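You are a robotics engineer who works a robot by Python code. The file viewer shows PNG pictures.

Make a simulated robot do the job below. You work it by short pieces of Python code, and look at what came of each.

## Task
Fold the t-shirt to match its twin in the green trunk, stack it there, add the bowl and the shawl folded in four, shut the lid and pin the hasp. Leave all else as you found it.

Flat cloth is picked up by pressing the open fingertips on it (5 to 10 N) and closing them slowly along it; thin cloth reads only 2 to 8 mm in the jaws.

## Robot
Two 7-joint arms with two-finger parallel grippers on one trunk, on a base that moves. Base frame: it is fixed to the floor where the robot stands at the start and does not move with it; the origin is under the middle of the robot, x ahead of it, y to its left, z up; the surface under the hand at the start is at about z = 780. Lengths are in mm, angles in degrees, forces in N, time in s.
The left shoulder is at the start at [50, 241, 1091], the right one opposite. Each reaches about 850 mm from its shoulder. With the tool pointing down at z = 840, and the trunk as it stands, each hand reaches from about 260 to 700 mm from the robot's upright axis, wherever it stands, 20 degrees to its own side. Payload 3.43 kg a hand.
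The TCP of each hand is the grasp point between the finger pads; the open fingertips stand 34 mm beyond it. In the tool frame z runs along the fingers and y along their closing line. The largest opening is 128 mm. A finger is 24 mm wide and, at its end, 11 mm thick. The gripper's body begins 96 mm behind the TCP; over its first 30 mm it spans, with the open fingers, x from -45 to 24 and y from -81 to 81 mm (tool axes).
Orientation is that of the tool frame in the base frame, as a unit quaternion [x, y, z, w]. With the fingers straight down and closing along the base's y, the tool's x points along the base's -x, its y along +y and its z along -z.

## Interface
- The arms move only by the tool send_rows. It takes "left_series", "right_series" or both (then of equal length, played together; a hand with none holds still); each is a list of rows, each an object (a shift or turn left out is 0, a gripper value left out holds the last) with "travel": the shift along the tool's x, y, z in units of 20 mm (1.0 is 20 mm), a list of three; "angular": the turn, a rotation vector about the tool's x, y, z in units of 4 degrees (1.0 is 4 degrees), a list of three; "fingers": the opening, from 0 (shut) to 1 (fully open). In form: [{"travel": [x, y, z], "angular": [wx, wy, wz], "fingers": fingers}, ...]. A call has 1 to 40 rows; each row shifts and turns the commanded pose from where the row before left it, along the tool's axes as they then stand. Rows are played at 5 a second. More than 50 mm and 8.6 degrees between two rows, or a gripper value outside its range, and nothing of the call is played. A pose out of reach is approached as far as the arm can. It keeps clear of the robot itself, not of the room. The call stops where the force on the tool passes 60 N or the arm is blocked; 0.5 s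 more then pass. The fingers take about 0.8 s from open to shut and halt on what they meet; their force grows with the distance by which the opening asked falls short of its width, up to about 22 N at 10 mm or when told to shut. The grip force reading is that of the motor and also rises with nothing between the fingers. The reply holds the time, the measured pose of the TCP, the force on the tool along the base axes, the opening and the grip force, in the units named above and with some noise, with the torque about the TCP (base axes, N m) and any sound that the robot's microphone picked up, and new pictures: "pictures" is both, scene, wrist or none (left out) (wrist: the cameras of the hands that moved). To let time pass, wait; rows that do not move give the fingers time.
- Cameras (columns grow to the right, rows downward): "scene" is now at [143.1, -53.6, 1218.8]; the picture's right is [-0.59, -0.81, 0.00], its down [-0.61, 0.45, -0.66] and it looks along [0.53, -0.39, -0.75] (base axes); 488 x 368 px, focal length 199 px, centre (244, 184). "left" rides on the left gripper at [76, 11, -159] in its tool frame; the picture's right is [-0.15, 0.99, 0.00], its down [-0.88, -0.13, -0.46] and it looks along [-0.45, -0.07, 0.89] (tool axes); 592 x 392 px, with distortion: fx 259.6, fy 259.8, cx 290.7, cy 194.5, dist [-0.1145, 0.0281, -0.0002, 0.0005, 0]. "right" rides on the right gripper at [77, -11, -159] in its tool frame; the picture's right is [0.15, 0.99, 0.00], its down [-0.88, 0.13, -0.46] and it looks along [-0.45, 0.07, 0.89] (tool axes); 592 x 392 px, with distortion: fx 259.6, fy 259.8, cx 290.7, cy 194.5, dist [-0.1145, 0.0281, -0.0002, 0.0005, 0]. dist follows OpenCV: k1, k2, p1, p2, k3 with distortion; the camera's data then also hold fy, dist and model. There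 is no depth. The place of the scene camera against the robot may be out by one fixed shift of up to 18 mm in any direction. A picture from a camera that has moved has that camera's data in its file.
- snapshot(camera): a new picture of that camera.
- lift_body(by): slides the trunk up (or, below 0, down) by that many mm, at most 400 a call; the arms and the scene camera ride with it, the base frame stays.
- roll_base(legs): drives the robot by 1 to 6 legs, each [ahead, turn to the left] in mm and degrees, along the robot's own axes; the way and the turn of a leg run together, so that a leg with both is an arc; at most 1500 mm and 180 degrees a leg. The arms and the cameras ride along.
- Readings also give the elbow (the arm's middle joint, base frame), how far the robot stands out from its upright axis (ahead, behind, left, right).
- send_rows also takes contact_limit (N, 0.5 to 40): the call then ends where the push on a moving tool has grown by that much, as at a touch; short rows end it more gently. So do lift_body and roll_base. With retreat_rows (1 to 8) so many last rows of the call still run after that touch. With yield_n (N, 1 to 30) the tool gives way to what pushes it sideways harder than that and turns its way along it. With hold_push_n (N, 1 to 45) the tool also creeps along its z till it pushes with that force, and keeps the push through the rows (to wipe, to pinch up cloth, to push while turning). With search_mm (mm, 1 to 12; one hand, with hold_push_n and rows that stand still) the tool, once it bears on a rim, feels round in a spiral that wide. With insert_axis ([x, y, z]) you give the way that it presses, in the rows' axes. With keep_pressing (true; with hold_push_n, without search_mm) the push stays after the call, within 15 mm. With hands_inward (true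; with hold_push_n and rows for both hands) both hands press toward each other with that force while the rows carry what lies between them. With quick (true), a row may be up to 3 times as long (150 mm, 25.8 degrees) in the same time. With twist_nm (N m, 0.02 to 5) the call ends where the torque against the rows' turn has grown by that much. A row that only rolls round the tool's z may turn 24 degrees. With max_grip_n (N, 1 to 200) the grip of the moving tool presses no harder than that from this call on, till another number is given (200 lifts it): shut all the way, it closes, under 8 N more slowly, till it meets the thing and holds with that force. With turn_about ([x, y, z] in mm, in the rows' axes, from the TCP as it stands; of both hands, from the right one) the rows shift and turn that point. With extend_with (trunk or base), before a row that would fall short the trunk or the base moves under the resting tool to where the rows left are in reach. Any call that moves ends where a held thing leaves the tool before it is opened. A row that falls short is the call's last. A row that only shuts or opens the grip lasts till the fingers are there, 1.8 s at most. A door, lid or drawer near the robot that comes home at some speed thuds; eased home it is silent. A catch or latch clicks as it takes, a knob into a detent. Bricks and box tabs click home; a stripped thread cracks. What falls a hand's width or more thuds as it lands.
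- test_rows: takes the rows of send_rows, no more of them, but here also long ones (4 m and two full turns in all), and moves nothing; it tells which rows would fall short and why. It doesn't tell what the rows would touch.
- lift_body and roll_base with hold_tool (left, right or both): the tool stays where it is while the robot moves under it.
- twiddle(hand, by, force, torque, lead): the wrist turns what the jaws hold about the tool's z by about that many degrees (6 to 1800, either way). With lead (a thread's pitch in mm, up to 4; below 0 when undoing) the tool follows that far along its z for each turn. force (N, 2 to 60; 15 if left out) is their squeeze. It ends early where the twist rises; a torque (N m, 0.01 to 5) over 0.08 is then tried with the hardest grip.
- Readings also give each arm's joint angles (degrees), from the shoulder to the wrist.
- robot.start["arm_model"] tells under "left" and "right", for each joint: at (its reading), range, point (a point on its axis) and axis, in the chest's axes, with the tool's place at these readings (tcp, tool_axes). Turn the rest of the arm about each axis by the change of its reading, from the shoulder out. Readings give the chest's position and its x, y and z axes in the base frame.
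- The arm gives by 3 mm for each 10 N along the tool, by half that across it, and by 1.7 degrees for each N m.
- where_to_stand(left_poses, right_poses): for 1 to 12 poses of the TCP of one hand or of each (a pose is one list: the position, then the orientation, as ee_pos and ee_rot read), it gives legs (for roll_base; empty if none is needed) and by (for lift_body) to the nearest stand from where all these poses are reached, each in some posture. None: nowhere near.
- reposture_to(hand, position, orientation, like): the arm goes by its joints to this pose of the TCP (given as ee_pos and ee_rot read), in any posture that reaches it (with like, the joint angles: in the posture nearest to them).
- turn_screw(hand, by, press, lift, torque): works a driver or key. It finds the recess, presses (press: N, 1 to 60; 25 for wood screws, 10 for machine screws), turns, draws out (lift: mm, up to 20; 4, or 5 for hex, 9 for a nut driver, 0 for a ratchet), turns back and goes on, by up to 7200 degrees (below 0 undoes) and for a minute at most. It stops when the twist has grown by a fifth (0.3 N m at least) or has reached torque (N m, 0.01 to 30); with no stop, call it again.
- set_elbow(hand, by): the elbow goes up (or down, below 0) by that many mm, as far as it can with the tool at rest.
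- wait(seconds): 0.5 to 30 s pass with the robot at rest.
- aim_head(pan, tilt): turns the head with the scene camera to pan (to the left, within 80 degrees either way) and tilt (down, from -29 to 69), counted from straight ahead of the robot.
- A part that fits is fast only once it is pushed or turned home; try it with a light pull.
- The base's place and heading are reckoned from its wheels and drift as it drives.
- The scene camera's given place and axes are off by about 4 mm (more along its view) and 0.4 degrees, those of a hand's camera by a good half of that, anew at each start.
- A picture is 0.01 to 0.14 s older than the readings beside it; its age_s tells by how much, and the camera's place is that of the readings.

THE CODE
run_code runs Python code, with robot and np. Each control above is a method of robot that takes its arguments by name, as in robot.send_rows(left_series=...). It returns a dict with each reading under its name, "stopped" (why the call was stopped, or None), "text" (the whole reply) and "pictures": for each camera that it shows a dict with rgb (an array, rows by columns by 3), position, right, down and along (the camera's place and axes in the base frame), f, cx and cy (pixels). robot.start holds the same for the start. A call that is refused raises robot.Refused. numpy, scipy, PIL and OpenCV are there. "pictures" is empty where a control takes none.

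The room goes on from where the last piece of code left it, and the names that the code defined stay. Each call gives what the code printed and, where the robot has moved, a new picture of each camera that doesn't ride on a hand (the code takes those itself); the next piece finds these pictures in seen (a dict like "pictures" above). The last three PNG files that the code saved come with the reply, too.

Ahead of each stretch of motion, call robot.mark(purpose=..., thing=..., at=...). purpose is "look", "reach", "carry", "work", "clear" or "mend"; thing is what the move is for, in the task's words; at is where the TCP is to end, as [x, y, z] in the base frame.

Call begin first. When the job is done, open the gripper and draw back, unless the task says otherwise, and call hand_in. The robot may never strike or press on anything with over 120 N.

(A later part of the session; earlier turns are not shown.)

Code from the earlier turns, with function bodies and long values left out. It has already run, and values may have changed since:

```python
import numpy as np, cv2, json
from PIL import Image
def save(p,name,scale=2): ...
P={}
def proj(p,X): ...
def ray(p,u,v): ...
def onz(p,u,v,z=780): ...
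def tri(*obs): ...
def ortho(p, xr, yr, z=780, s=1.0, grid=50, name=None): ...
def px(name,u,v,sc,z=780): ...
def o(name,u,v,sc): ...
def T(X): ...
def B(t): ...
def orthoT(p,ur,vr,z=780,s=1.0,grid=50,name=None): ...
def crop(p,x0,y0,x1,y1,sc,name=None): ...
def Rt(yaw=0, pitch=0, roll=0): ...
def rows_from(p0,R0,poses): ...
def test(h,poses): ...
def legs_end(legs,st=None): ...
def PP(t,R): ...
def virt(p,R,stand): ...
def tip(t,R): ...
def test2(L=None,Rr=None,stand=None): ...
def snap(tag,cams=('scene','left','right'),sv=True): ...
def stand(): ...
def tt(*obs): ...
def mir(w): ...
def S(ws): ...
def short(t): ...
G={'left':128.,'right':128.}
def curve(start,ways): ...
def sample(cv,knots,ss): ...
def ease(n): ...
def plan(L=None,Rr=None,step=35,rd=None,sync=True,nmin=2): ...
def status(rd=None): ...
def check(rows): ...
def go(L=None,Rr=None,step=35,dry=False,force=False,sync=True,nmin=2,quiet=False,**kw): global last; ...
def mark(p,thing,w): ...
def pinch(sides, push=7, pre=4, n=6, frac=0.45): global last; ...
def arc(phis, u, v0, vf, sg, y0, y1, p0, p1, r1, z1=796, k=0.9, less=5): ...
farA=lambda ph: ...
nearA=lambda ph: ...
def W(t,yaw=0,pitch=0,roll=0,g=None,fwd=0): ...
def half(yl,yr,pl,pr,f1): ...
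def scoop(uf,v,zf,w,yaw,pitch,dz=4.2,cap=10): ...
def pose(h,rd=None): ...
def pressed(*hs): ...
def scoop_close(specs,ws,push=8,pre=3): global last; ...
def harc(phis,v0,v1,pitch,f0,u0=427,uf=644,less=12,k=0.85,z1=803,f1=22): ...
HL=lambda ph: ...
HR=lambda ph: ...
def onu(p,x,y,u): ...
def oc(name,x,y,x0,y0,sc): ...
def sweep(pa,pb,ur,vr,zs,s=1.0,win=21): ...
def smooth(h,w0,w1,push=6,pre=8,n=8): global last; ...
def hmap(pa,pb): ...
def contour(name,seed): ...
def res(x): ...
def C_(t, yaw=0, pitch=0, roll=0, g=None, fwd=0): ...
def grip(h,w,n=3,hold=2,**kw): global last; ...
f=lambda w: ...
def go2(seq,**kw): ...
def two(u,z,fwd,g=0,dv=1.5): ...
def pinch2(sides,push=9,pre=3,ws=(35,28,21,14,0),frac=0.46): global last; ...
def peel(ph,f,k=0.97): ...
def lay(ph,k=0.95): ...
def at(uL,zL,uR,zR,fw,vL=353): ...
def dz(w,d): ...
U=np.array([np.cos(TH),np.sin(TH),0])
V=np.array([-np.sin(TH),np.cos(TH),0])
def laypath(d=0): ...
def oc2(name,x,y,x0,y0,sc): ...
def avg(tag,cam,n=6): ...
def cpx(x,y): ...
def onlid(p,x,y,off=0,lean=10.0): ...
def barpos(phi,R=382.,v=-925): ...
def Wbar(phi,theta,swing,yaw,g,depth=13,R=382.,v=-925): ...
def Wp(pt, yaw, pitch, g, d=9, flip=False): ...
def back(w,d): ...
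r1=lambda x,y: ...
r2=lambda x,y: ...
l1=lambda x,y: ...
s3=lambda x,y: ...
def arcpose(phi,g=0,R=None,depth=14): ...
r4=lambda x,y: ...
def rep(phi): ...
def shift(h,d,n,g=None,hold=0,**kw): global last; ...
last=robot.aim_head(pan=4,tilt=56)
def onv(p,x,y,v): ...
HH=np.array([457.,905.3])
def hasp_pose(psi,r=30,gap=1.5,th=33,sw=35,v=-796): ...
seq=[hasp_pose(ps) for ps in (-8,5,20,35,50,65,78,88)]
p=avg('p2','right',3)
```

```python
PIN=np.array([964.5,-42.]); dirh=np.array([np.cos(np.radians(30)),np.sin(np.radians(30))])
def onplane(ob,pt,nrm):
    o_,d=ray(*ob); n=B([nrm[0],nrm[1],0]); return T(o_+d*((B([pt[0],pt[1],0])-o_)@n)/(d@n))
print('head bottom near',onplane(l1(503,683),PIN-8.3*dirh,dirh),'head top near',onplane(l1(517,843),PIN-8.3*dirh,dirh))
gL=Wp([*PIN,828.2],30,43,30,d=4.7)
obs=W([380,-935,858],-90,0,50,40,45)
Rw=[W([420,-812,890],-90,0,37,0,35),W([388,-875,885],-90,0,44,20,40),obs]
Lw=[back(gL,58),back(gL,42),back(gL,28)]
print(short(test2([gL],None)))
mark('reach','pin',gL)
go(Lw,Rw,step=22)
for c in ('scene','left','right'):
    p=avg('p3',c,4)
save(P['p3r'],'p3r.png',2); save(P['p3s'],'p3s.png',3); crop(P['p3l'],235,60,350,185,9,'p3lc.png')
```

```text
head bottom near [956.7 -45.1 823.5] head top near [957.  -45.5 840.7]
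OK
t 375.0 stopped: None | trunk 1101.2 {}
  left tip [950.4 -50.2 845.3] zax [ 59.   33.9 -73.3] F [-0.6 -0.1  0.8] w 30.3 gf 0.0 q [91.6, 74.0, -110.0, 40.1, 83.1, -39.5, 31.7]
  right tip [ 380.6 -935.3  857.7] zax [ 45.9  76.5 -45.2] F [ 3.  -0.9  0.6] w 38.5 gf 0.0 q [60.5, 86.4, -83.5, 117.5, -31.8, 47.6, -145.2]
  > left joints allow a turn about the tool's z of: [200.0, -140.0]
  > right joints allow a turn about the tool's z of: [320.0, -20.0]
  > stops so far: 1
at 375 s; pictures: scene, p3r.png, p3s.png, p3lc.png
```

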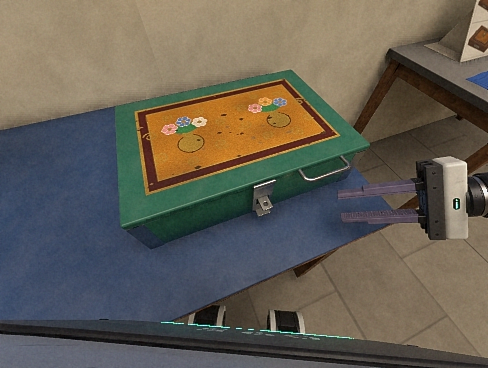

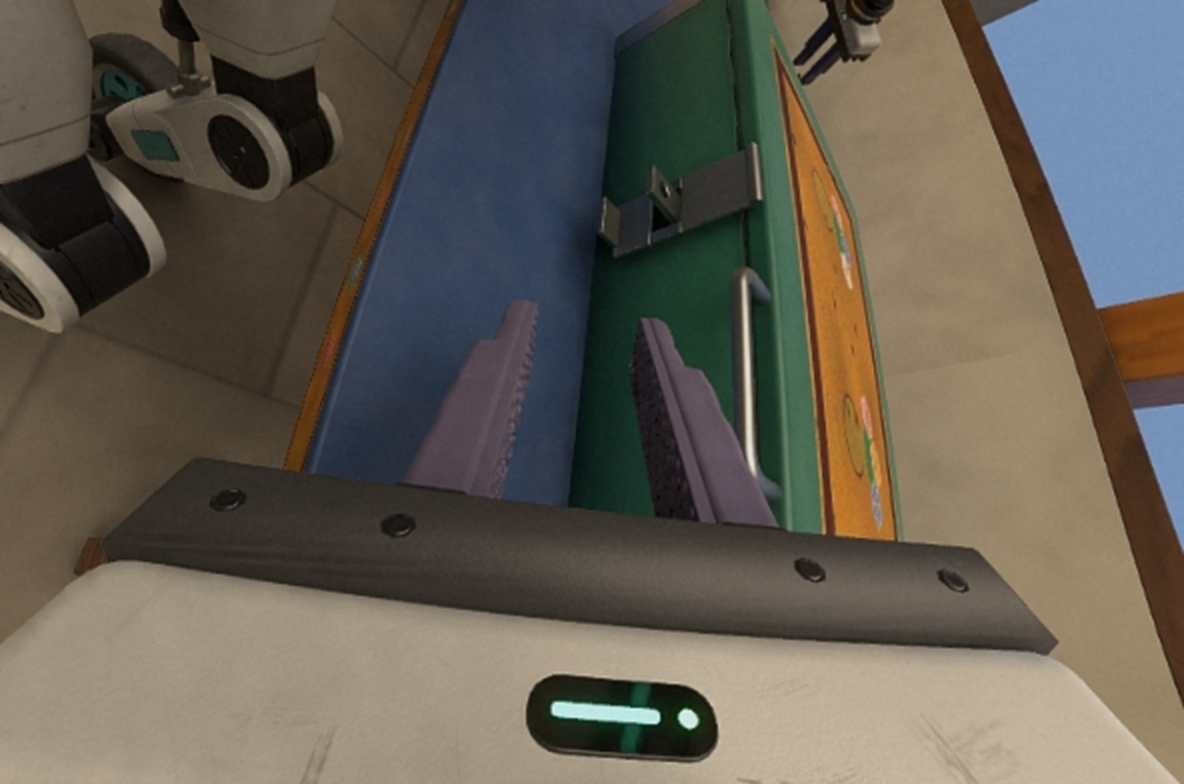

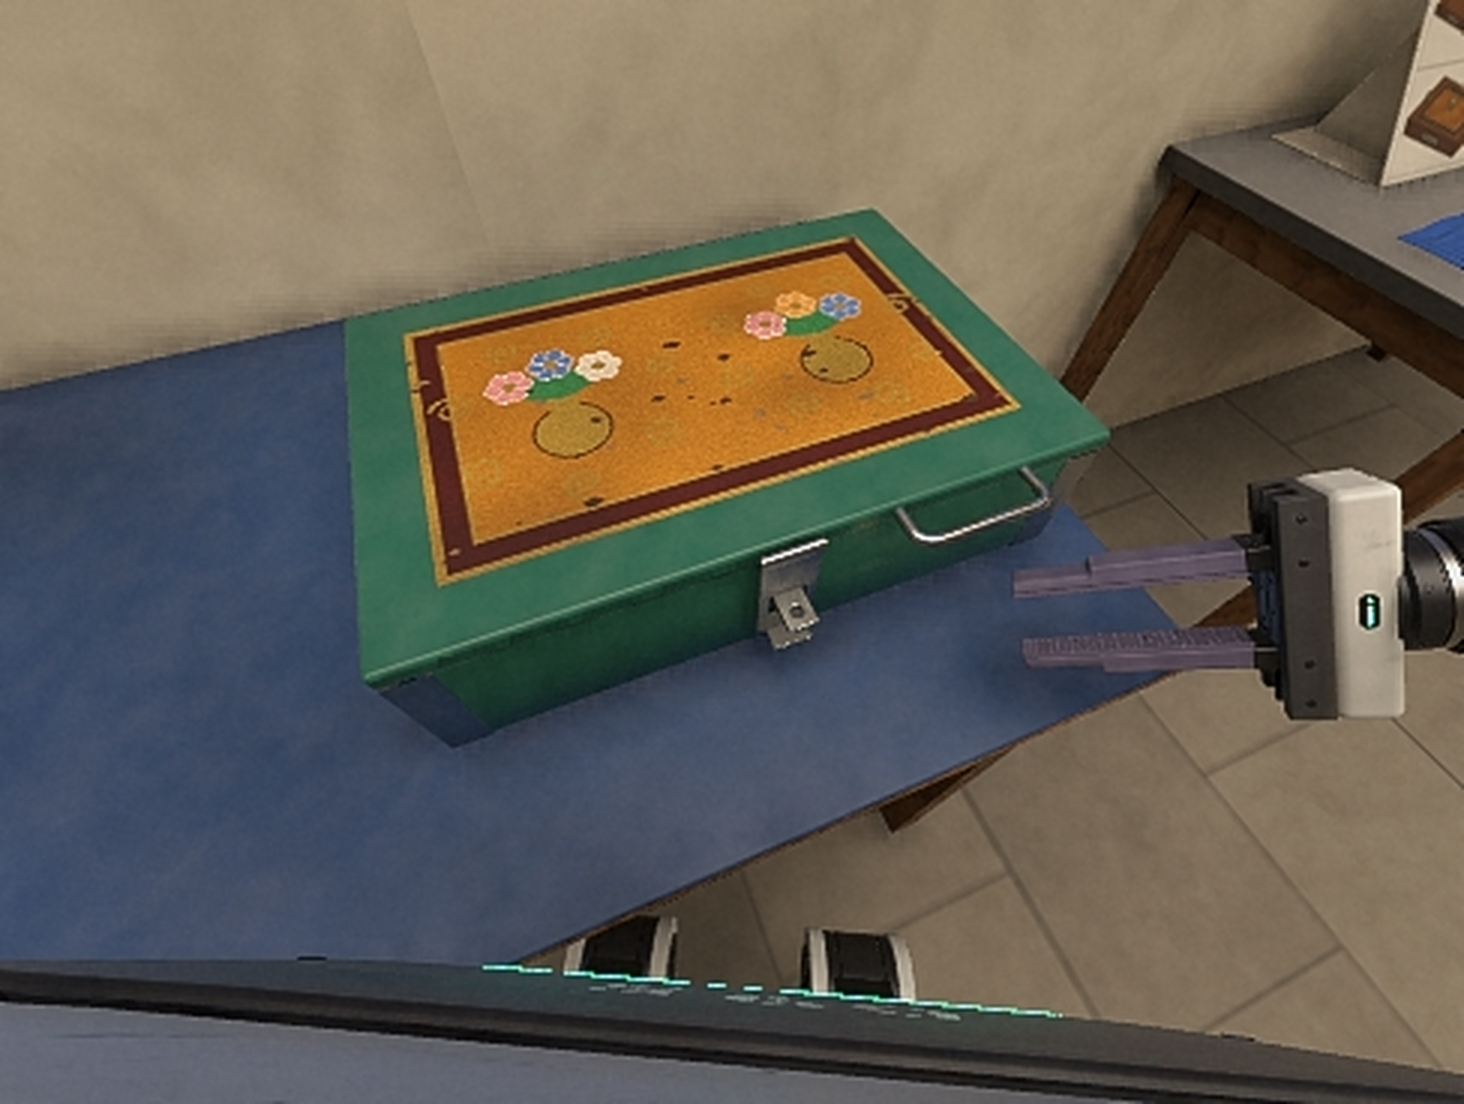

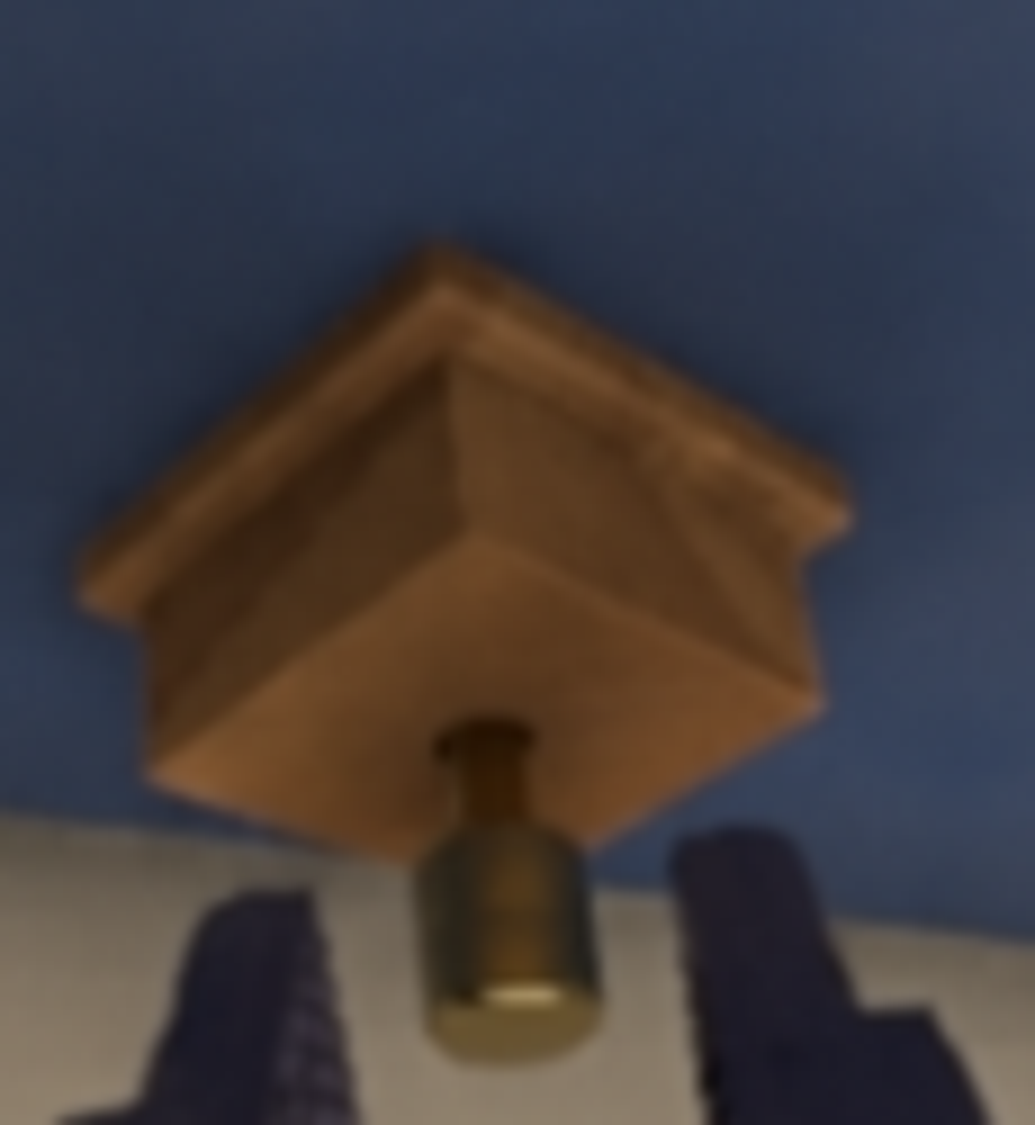

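```python
l3=lambda x,y: oc2('p3l',x,y,235,60,9)
print('head top',tt(l1(514,882),l3(514,1017)))
print('hole',tt(l1(485,605),l3(485,742)))
print('near top corner',tt(l1(466,378),l3(468,530)),'L',tt(l1(138,640),l3(148,772)),'R',tt(l1(835,565),l3(826,702)))
cs=[T(onz(*l3(x,y),781)) for x,y in ((438,238),(76,565),(850,478))]
print('base',cs,(cs[1]+cs[2])/2)
for z in (840,842,844): print(z,T(onz(*l3(514,1017),z)),np.linalg.norm(onz(*l3(425,1025),z)-onz(*l3(603,1009),z)).round(1))
print('head bottom near',onplane(l3(503,815),PIN-8.3*dirh,dirh),'top near',onplane(l3(517,982),PIN-8.3*dirh,dirh))
print('shank dia',np.linalg.norm(onplane(l3(458,790),PIN,dirh)-onplane(l3(528,785),PIN,dirh)))
crop(P['p3r'],290,60,390,140,11,'p3rc.png'); crop(P['p3s'],240,170,290,225,16,'p3sc.png')
```

```text
head top (array([974.8, -37.1, 833.8]), array([0.2, 0.2]))
hole (array([972.9, -37.7, 802.6]), array([0.1, 0.1]))
near top corner (array([947.2, -49.9, 796.5]), array([0.2, 0.2])) L (array([994.6, -67.9, 797.6]), array([0., 0.])) R (array([955.4,  -6.3, 803.5]), array([0.2, 0.2]))
base [array([927. , -59.4, 781. ]), array([982.2, -78.6, 781. ]), array([946. ,  -4.6, 781. ])] [964.1 -41.6 781. ]
840 [962.8 -42.8 840. ] 17.0
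842 [959.  -44.7 842. ] 16.6
844 [955.2 -46.6 844. ] 16.3
head bottom near [956.5 -44.7 821.8] top near [956.7 -45.2 839.5]
shank dia 7.058328414008521
at 375 s; pictures: p3rc.png, p3sc.png
```

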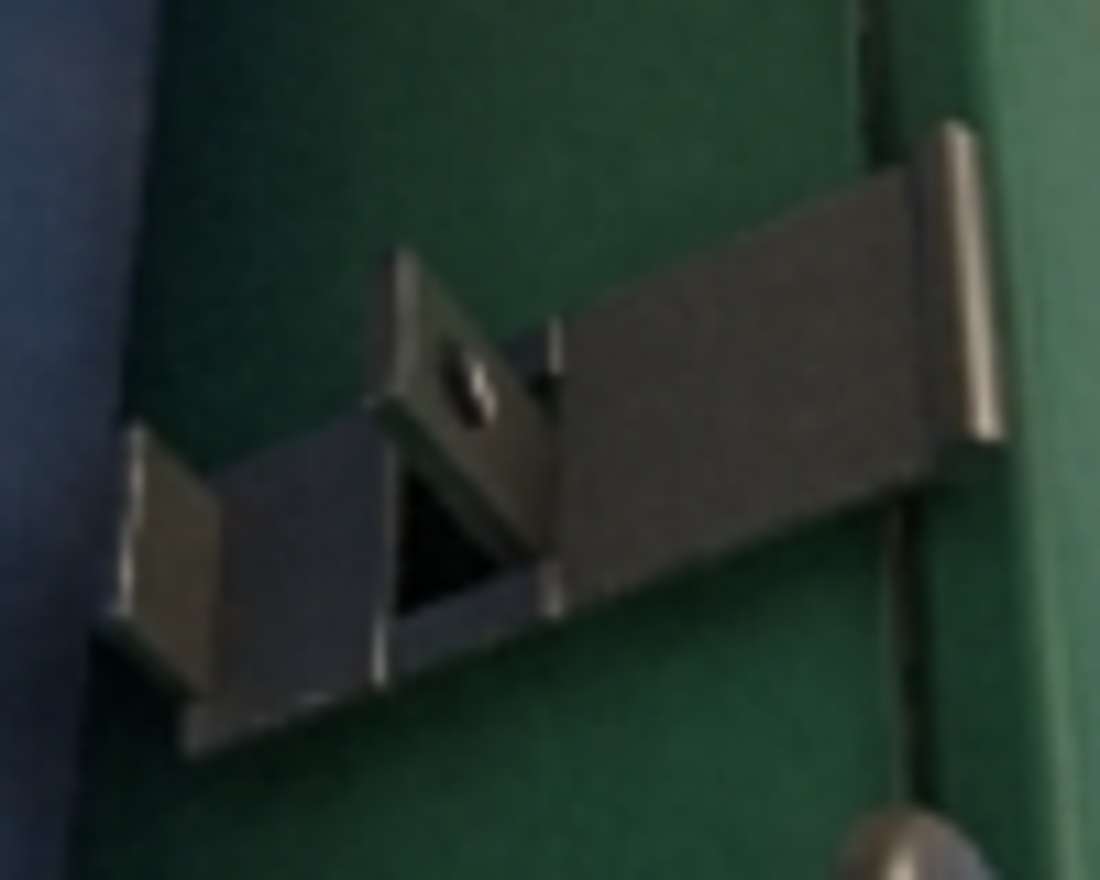

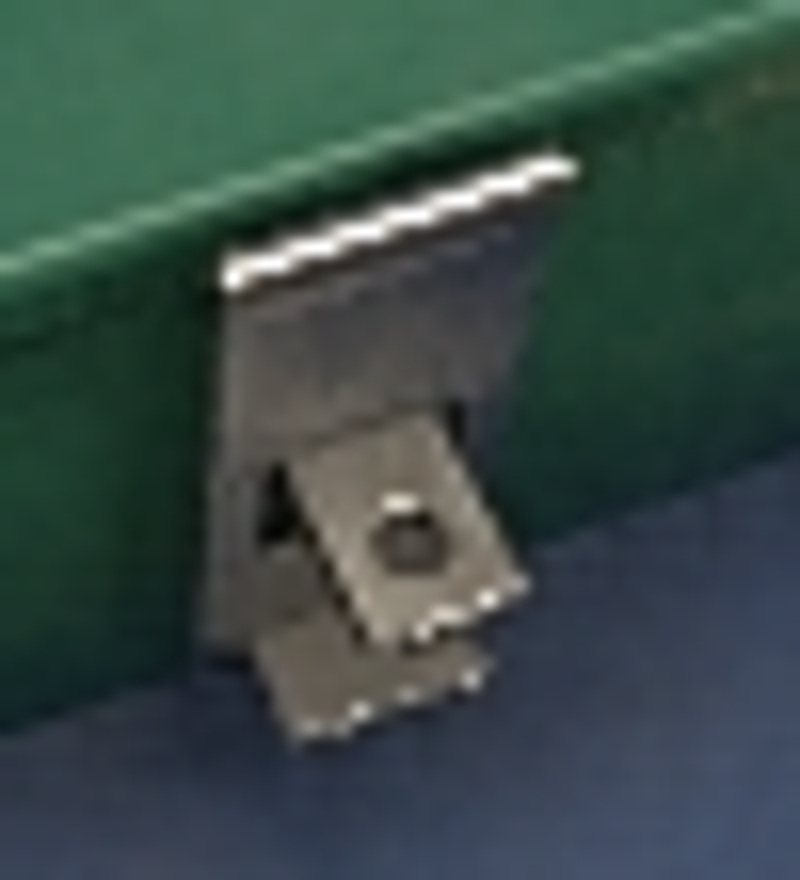

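```python
PIN=np.array([964.2,-41.7])
gL=Wp([*PIN,828.3],30,43,27,d=5)
mark('reach','pin',gL)
go([gL],None,step=8)
p=avg('p4','left',3); crop(p,235,90,350,215,9,'p4lc.png')
l4=lambda x,y: oc2('p4l',x,y,235,90,9)
# where the fingertips' corners and the pin should appear
p0,R0=pose('left'); im=np.array(Image.open('p4lc.png')).copy()
w=last['left_width']/2
for X,c in [(p0+R0.apply([a,b*w,34]),(0,255,0)) for a in (-12,12) for b in (-1,1)]+[(B([*PIN,z]),(255,0,0)) for z in (808.7,821.5,839.5)]:
    uv=proj(p,X[None])[0]; cv2.circle(im,(int((uv[0]-235+.5)*9),int((uv[1]-90+.5)*9)),5,c,-1)
Image.fromarray(im).save('p4lc.png')
```

```text
t 376.4 stopped: None | trunk 1101.2 {}
  left tip [967.3 -39.8 823.8] zax [ 58.7  34.2 -73.4] F [-0.5 -0.3 -0.6] w 27.4 gf 0.0 q [80.3, 62.8, -103.0, 17.3, 99.4, -37.5, 14.6]
  right tip [ 380.8 -935.2  857.8] zax [ 45.9  76.4 -45.4] F [ 3.1 -0.9  0.5] w 38.5 gf 0.1 q [60.5, 86.4, -83.5, 117.6, -32.0, 47.5, -145.0]
  > left joints allow a turn about the tool's z of: [190.0, -150.0]
  > stops so far: 1
at 376 s; pictures: scene, p4lc.png
```

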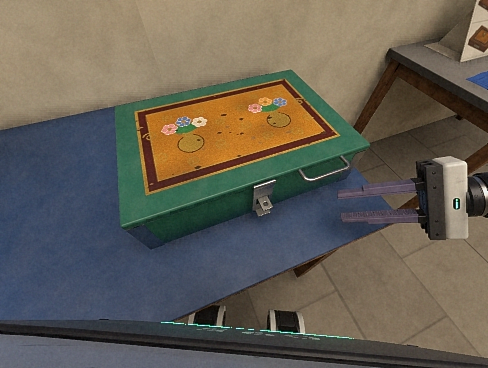

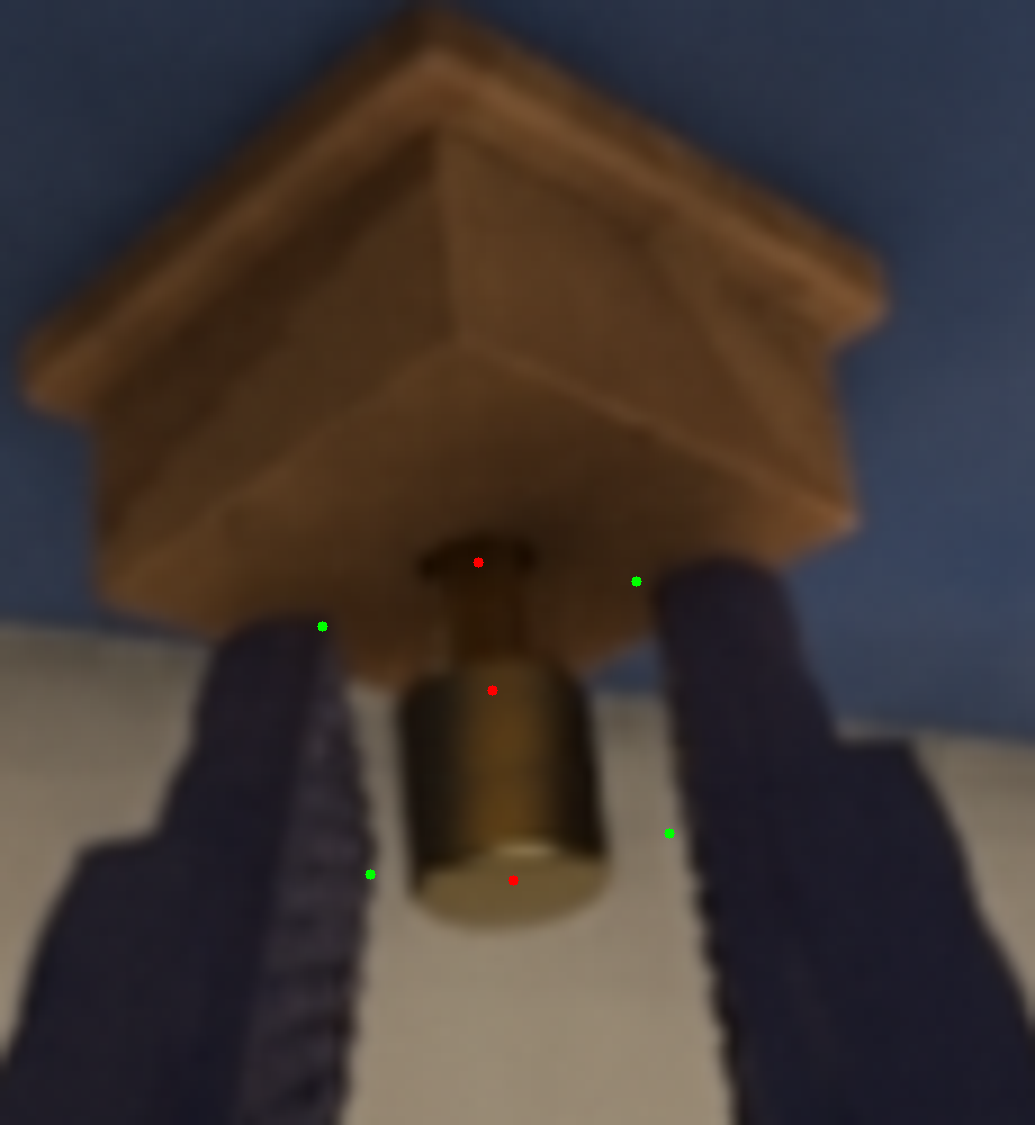

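```python
last=robot.send_rows(left_series=[{'travel':[0,-0.06,0],'fingers':21/128},{'travel':[0,0,0],'fingers':0}]); G['left']=0.; status()
if 12<last['left_width']<19:
    mark('carry','pin',W([440,-800,860]))
    shift('left',[0,0,48],6)
    p=avg('p5','left',4); crop(p,235,60,350,215,7,'p5lc.png')
```

```text
t 377.1 stopped: None | trunk 1101.2 {}
  left tip [968.4 -40.2 824.1] zax [ 58.9  34.9 -72.9] F [-1.5  0.3  0.4] w 16.6 gf 21.4 q [80.6, 63.2, -103.8, 18.5, 98.3, -36.9, 16.2]
  right tip [ 380.7 -935.2  857.8] zax [ 45.9  76.4 -45.4] F [ 3.  -0.9  0.6] w 38.5 gf 0.1 q [60.5, 86.4, -83.5, 117.6, -32.0, 47.5, -145.1]
  > left joints allow a turn about the tool's z of: [190.0, -150.0]
  > stops so far: 1
t 378.8 stopped: None | trunk 1101.2 {}
  left tip [968.3 -40.6 872.3] zax [ 58.9  34.9 -72.9] F [ 0.3 -1.2 -2.7] w 16.6 gf 22.5 q [90.5, 67.1, -105.4, 25.6, 89.5, -42.3, 20.3]
  right tip [ 381.  -935.1  857.7] zax [ 45.9  76.4 -45.4] F [ 3.1 -1.1  0.6] w 38.5 gf 0.0 q [60.5, 86.4, -83.5, 117.5, -32.0, 47.5, -145.0]
  > left joints allow a turn about the tool's z of: [190.0, -150.0]
  > stops so far: 1
at 379 s; pictures: scene, p5lc.png
```

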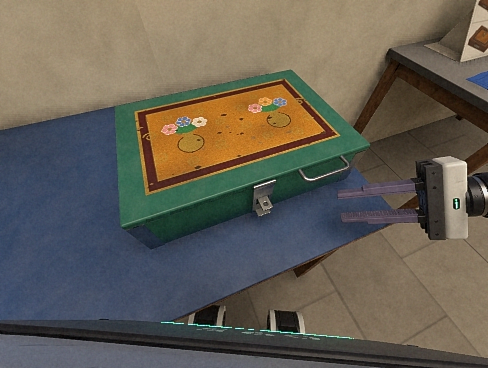

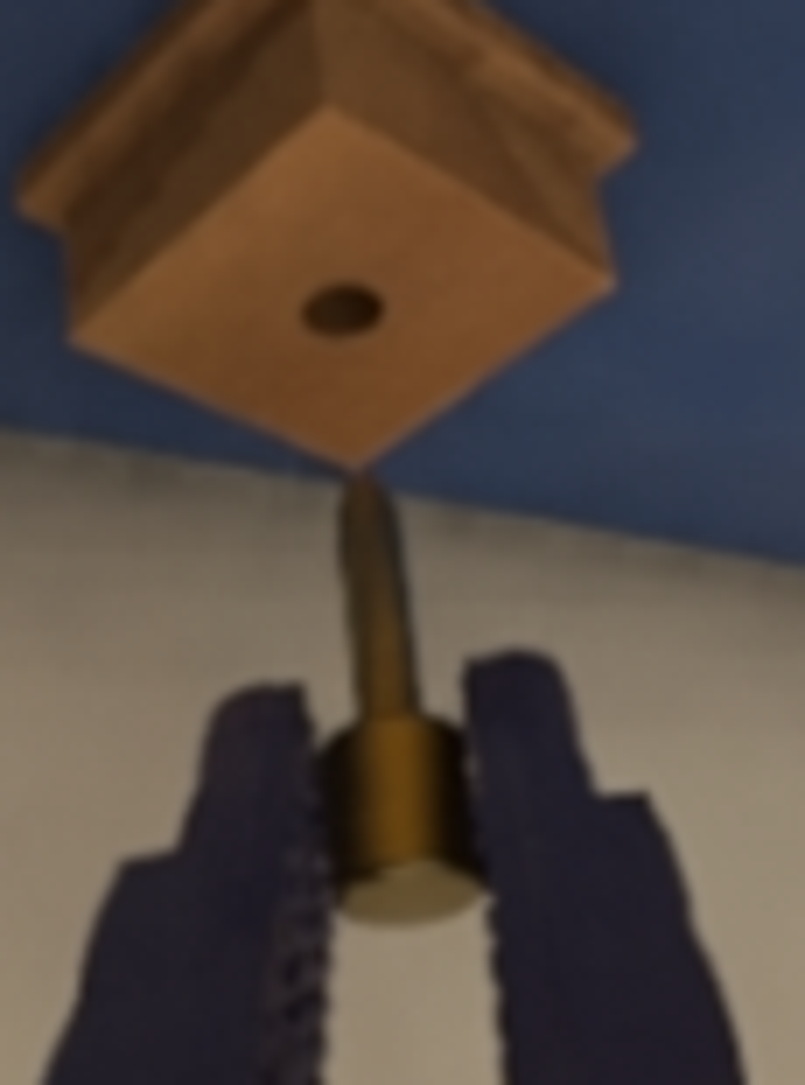

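```python
l5=lambda x,y: oc2('p5l',x,y,235,60,7)
print('holder hole',tt(l4(478,563),l5(343,310),l3(485,742),l1(485,605)))
print('near top corner',tt(l4(459,340),l5(330,103),l3(468,530)))
pc=tt(l4(478,563),l5(343,310),l3(485,742),l1(485,605))[0][:2]+np.array([0.3,-0.3])
p0,R0=pose('left')
tipP=onplane(l5(362,471),pc,dirh); topP=onplane(l5(411,893),pc,dirh); botP=onplane(l5(393,712),pc-8.3*dirh,dirh)
print('tip',tipP,'top',topP,'head bottom (near)',botP)
tipT=R0.inv().apply(B(tipP)-p0); topT=R0.inv().apply(B(topP)-p0); print('tool frame',tipT.round(1),topT.round(1),'len',np.linalg.norm(tipT-topT))
print('staple hole',tt(oc2('p3r',472,385,290,60,11),oc2('p2r',415,372,225,135,9),o('n2r',695,64,2),oc2('n8r',176,265,250,0,7)), tt(oc2('p3r',472,385,290,60,11),o('n2r',695,64,2)))
print('hasp face',onv(*oc2('p3r',553,612,290,60,11),-822),'knuckle',onv(*oc2('p3r',985,438,290,60,11),-822.5),'tab',onv(*oc2('p3r',122,610,290,60,11),-816))
def Wpin(t,yaw=0,pitch=43,g=0):   # pose by the pin's tip
    R=Rt(yaw,pitch); return (B(t)-R.apply(tipT),R,g)
way=[Wpin([860,-150,880],26),Wpin([640,-480,960],14),Wpin([490,-720,950],4),Wpin([432,-795,900],0),Wpin([436,-800,872],0)]
go(way,None,step=45,dry=True)
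print(short(test2(way+[Wpin([440,-800,z]) for z in (860,840,820)],None)))
```

```text
holder hole (array([966. , -40.9, 807.5]), array([0.2, 0.3, 0.2, 0.4]))
near top corner (array([934.7, -55.7, 807.4]), array([0.4, 0.4, 0.5]))
tip [966.  -40.7 832. ] top [966.1 -40.8 887.2] head bottom (near) [958.5 -44.3 869.2]
tool frame [29.1  0.9 62. ] [-8.7  1.1 21.8] len 55.20018115912306
staple hole (array([ 440.6, -801. ,  856.5]), array([2. , 1.5, 0.6, 0.1])) (array([ 441. , -801.9,  857.4]), array([1.2, 1.2]))
hasp face [ 458.9 -822.   857.7] knuckle [ 457.4 -822.5  907.2] tab [ 439.3 -816.   813. ]
dry 27 rows: left hand would fall short: row 16 (row 16: joint 4 at its end (1 is at the shoulder); short by 41.0 mm and 2.0 degrees; no clear posture reaches the last pose from here; it does with the base -100.0 mm ahead and 0.0 to the left; it does with the tool turned by [3.0, 15.0, 0.0] degrees about the base axes; with extend_with the robot looks for a place from which the rows are in reach)
left  row 2, 3, 4, 5, 6, 7, 8 (row 2: joint 4 at its end (1 is at the shoulder); short by 23.0 mm and 1.0
at 379 s; pictures: scene
```

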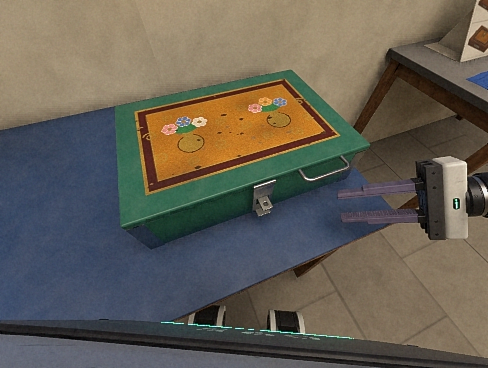

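```python
for yw in (0,6):
  for pit in (43,41):
    way=[Wpin([890,-190,890],26,pit),Wpin([760,-500,945],16,pit),Wpin([600,-745,950],8,pit),Wpin([480,-800,930],yw,pit),Wpin([440,-801,900],yw,pit),Wpin([438,-801,872],yw,pit)]
    print(yw,pit); go(way,None,step=45,dry=True)
    print('  ',short(test2(way+[Wpin([440,-801,z],yw,pit) for z in (860,840,820)]+[back(Wpin([440,-801,824],yw,pit,26),30)],None)))
```

```text
0 43
dry 26 rows: left hand would fall short: row 25, 26 (row 25: the arm would meet the robot's body; short by 16.0 mm and 0.0 degrees; the last pose is in reach with the trunk moved by 100.0 mm; with extend_with the robot looks for a place from which the rows are in reach)
   left  row 5, 6, 7, 8, 10 (row 5: the arm would meet the robot's body; short by 5.0 mm and 0.0 
0 41
dry 26 rows: every row is in reach
   left  row 10 (row 10: the arm would meet the robot's body; short by 18.0 mm and 0.0 
6 43
dry 26 rows: every row is in reach
   left  row 10 (row 10: the arm would meet the robot's body; short by 32.0 mm and 0.0 
6 41
dry 26 rows: every row is in reach
   left  row 10 (row 10: the arm would meet the robot's body; short by 18.0 mm and 0.0
at 379 s; pictures: scene
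```

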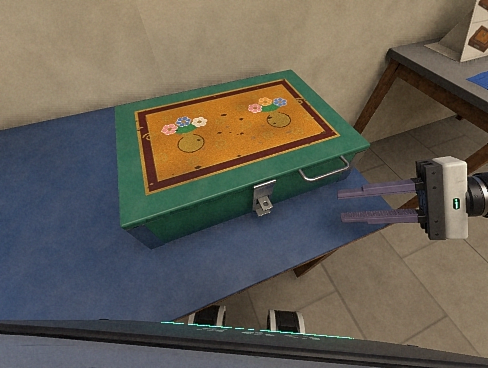

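```python
for up in (60,100,125):
    for du in (0,-8,-16,-25):
        way=[Wpin([890,-190,890],26),Wpin([760,-500,945],16),Wpin([600,-745,950],8),Wpin([480,-800,930],0),Wpin([440+du,-801,900],0),Wpin([440+du,-801,872],0),Wpin([440+du,-801,845],0),Wpin([440+du,-801,820],0)]
        print(up,du,short(test2([dz(w,-up) for w in way[1:]],[dz(obs,-up)]*7))[:150])
```

```text
60 0 OK
60 -8 left  row 4, 5, 6, 7 (row 4: the arm would meet the robot's body; short by 8.0 mm and 0.0 
60 -16 left  row 4, 5, 6, 7 (row 4: the arm would meet the robot's body; short by 19.0 mm and 0.0 
60 -25 left  row 4, 5, 6, 7 (row 4: the arm would meet the robot's body; short by 31.0 mm and 0.0 
100 0 OK
100 -8 left  row 4, 5, 6, 7 (row 4: the arm would meet the robot's body; short by 8.0 mm and 0.0 
100 -16 left  row 4, 5, 6, 7 (row 4: the arm would meet the robot's body; short by 20.0 mm and 0.0 
100 -25 left  row 4, 5, 6, 7 (row 4: the arm would meet the robot's body; short by 33.0 mm and 0.0 
125 0 OK
125 -8 left  row 4 (row 4: the arm would meet the robot's body; short by 8.0 mm and 0.0 
125 -16 left  row 4, 5, 6, 7 (row 4: the arm would meet the robot's body; short by 21.0 mm and 0.0 
125 -25 left  row 4, 5, 6, 7 (row 4: the arm would meet the robot's body; short by 34.0 mm and 0.0
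at 379 s; pictures: scene
```

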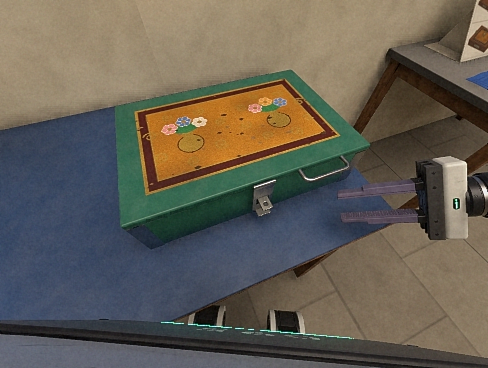

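```python
mark('carry','pin',Wpin([440,-801,872],0))
last=robot.roll_base(legs=[[-70,0]],hold_tool='right'); status(); print(stand())
way=[Wpin([820,-170,890],24),Wpin([690,-480,945],14),Wpin([540,-730,948],5),Wpin([442,-796,915],0),Wpin([433,-801,880],0)]
if go(way,None,step=45,dry=True) is False:
    print(short(test2(way+[Wpin([440,-801,z]) for z in (860,840,820)]+[back(Wpin([440,-801,824],0,43,26),35)],None)))
```

```text
t 380.8 stopped: None | trunk 1101.8 {}
  left tip [908.  -13.5 872.7] zax [ 59.1  34.6 -72.9] F [-0.7 -0.  -1.1] w 16.6 gf 22.2 q [90.5, 67.2, -105.4, 25.7, 89.5, -42.2, 20.3]
  right tip [ 381.7 -936.   857.9] zax [ 45.9  76.5 -45.2] F [ 2.1 -3.6 -0.7] w 38.5 gf 0.1 q [65.6, 74.9, -83.7, 103.2, -32.7, 52.6, -141.9]
  > stops so far: 1
(array([  75.3, -597.1]), np.float64(-26.0))
dry 26 rows: every row is in reach
OK
at 381 s; pictures: scene
```

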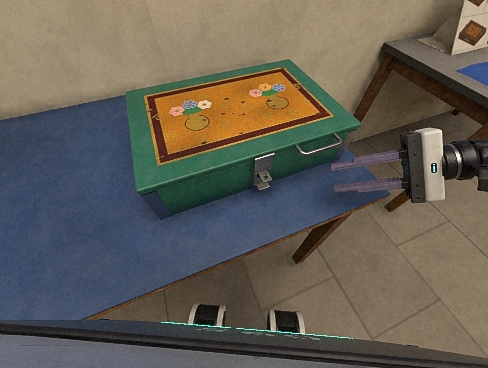

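```python
way=[Wpin([820,-170,895],24),Wpin([690,-480,950],14),Wpin([535,-730,952],5),Wpin([440,-795,925],0),Wpin([433,-801,876],0)]
go(way,None,step=45)
for c in ('scene','left','right'): avg('q0',c,5)
save(P['q0l'],'q0l.png',2); save(P['q0r'],'q0r.png',2); save(P['q0s'],'q0s.png',3)
```

```text
t 386.7 stopped: None | trunk 1102.1 {}
  left tip [ 436.5 -802.5  915.2] zax [ 68.   -0.2 -73.3] F [-0.2  0.1  1.1] w 16.6 gf 21.7 q [119.5, -12.2, -106.4, 105.5, 84.8, -94.0, 139.4]
  right tip [ 381.9 -936.4  857.7] zax [ 46.   76.5 -45.2] F [ 1.8 -3.  -0.3] w 38.5 gf 0.1 q [65.6, 74.9, -83.7, 103.3, -32.7, 52.5, -141.9]
  > left joints allow a turn about the tool's z of: [310.0, -30.0]
  > stops so far: 1
at 387 s; pictures: scene, q0l.png, q0r.png, q0s.png
```

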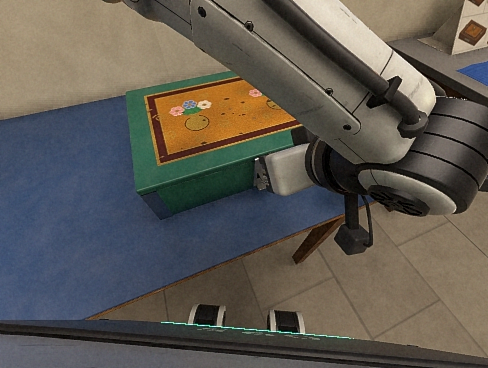

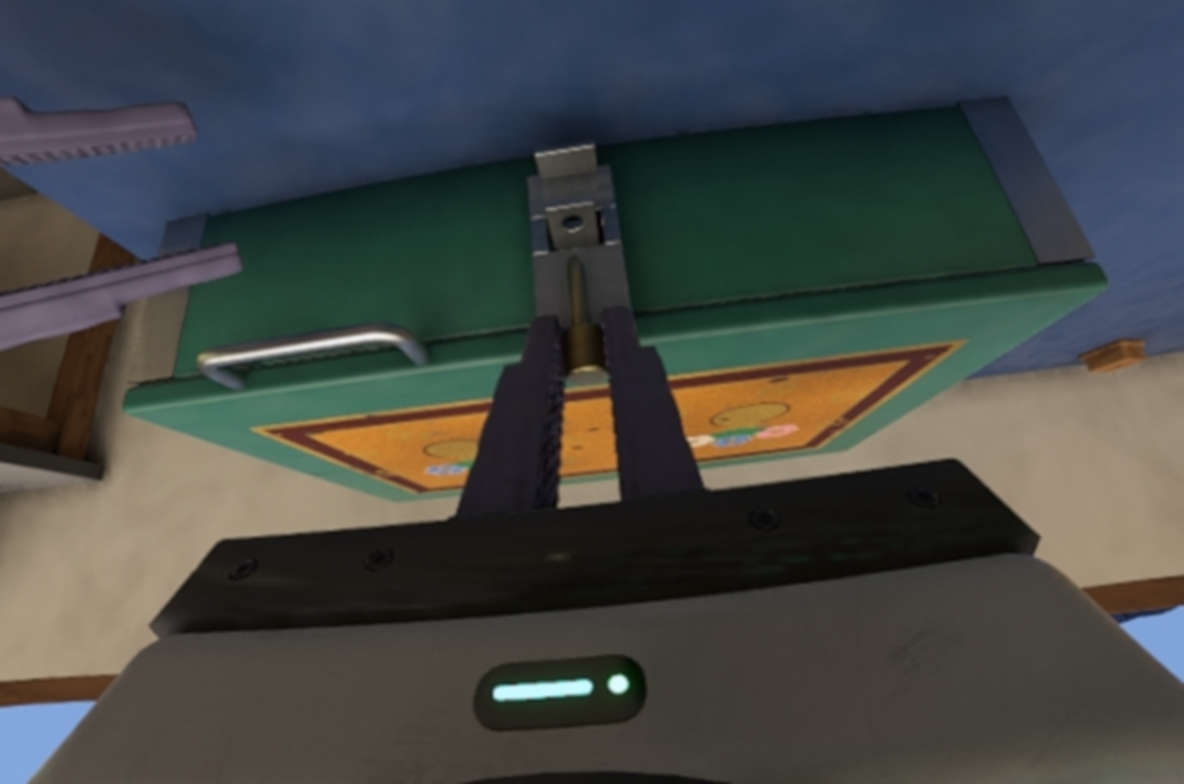

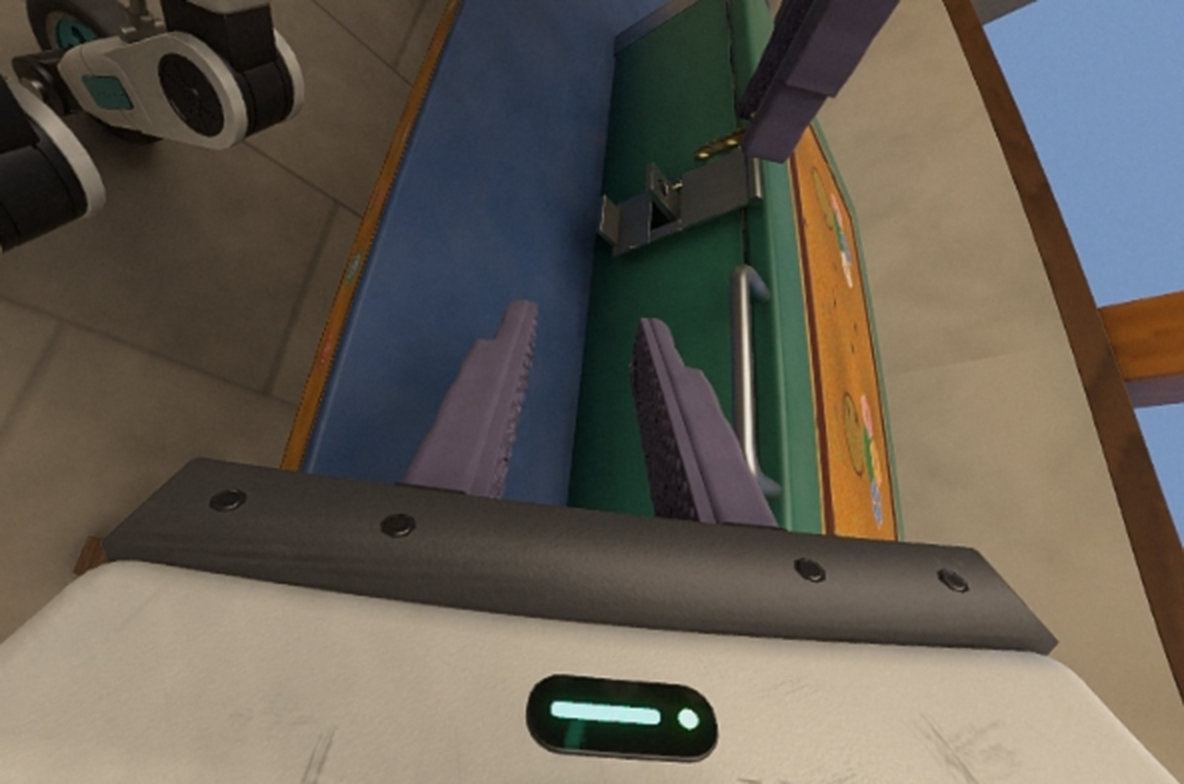

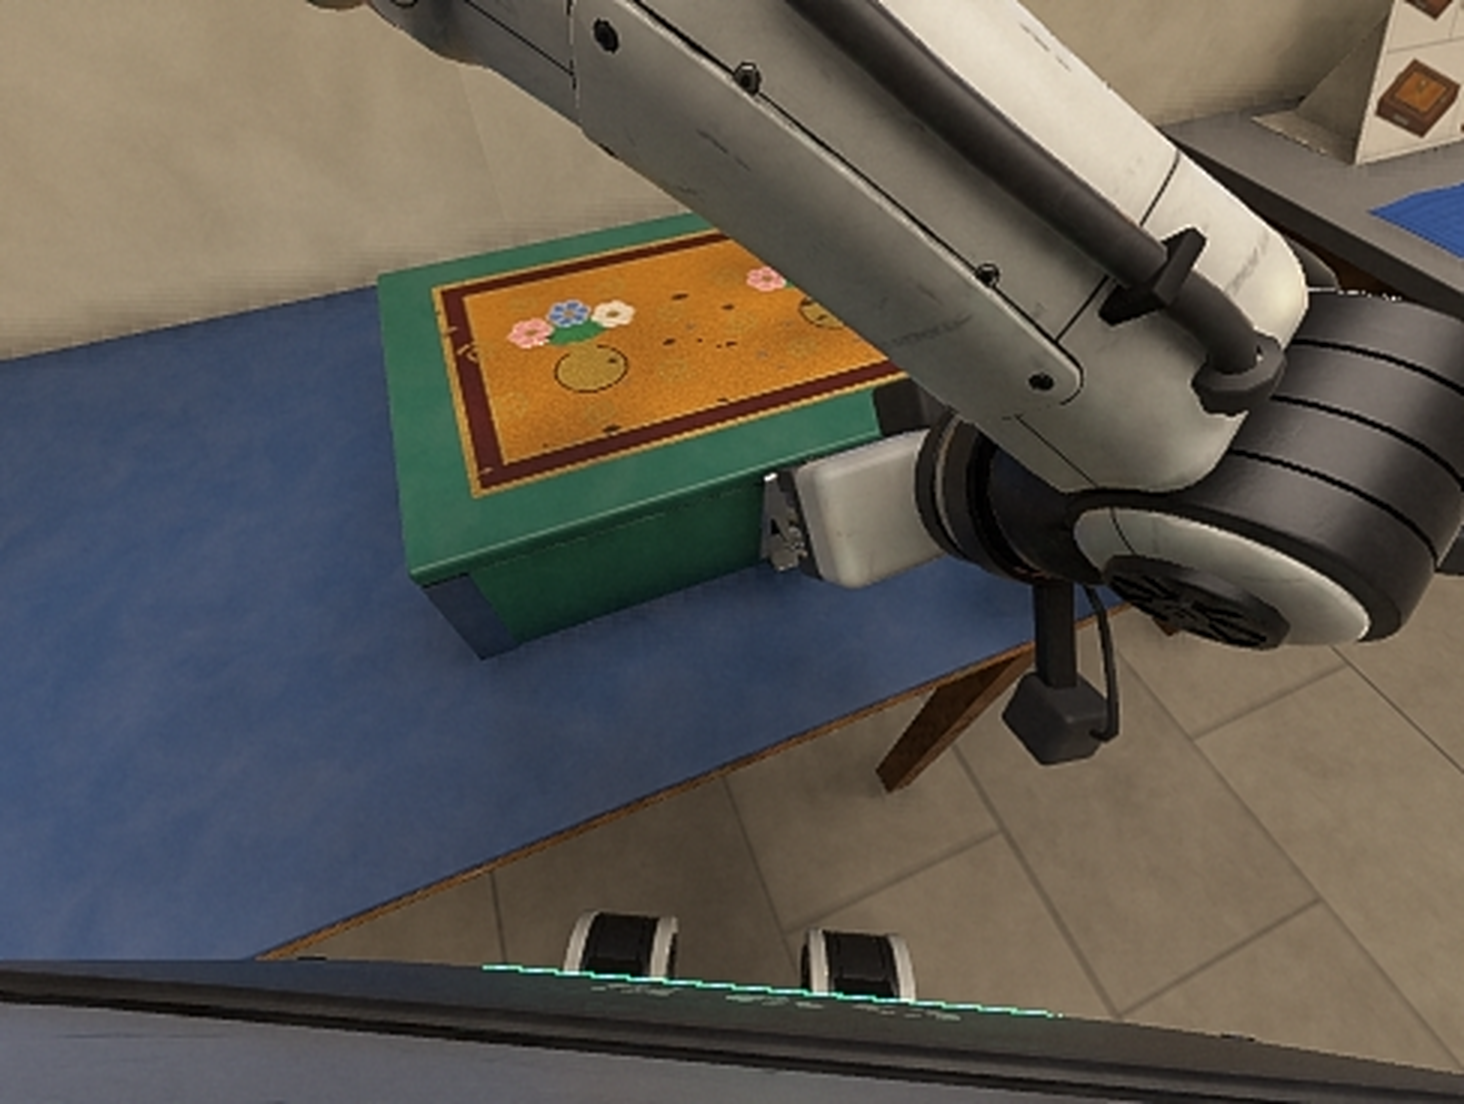

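```python
crop(P['q0l'],255,90,320,165,14,'q0lc.png'); crop(P['q0r'],315,55,385,120,15,'q0rc.png')
```

```text
at 387 s; pictures: q0lc.png, q0rc.png
```

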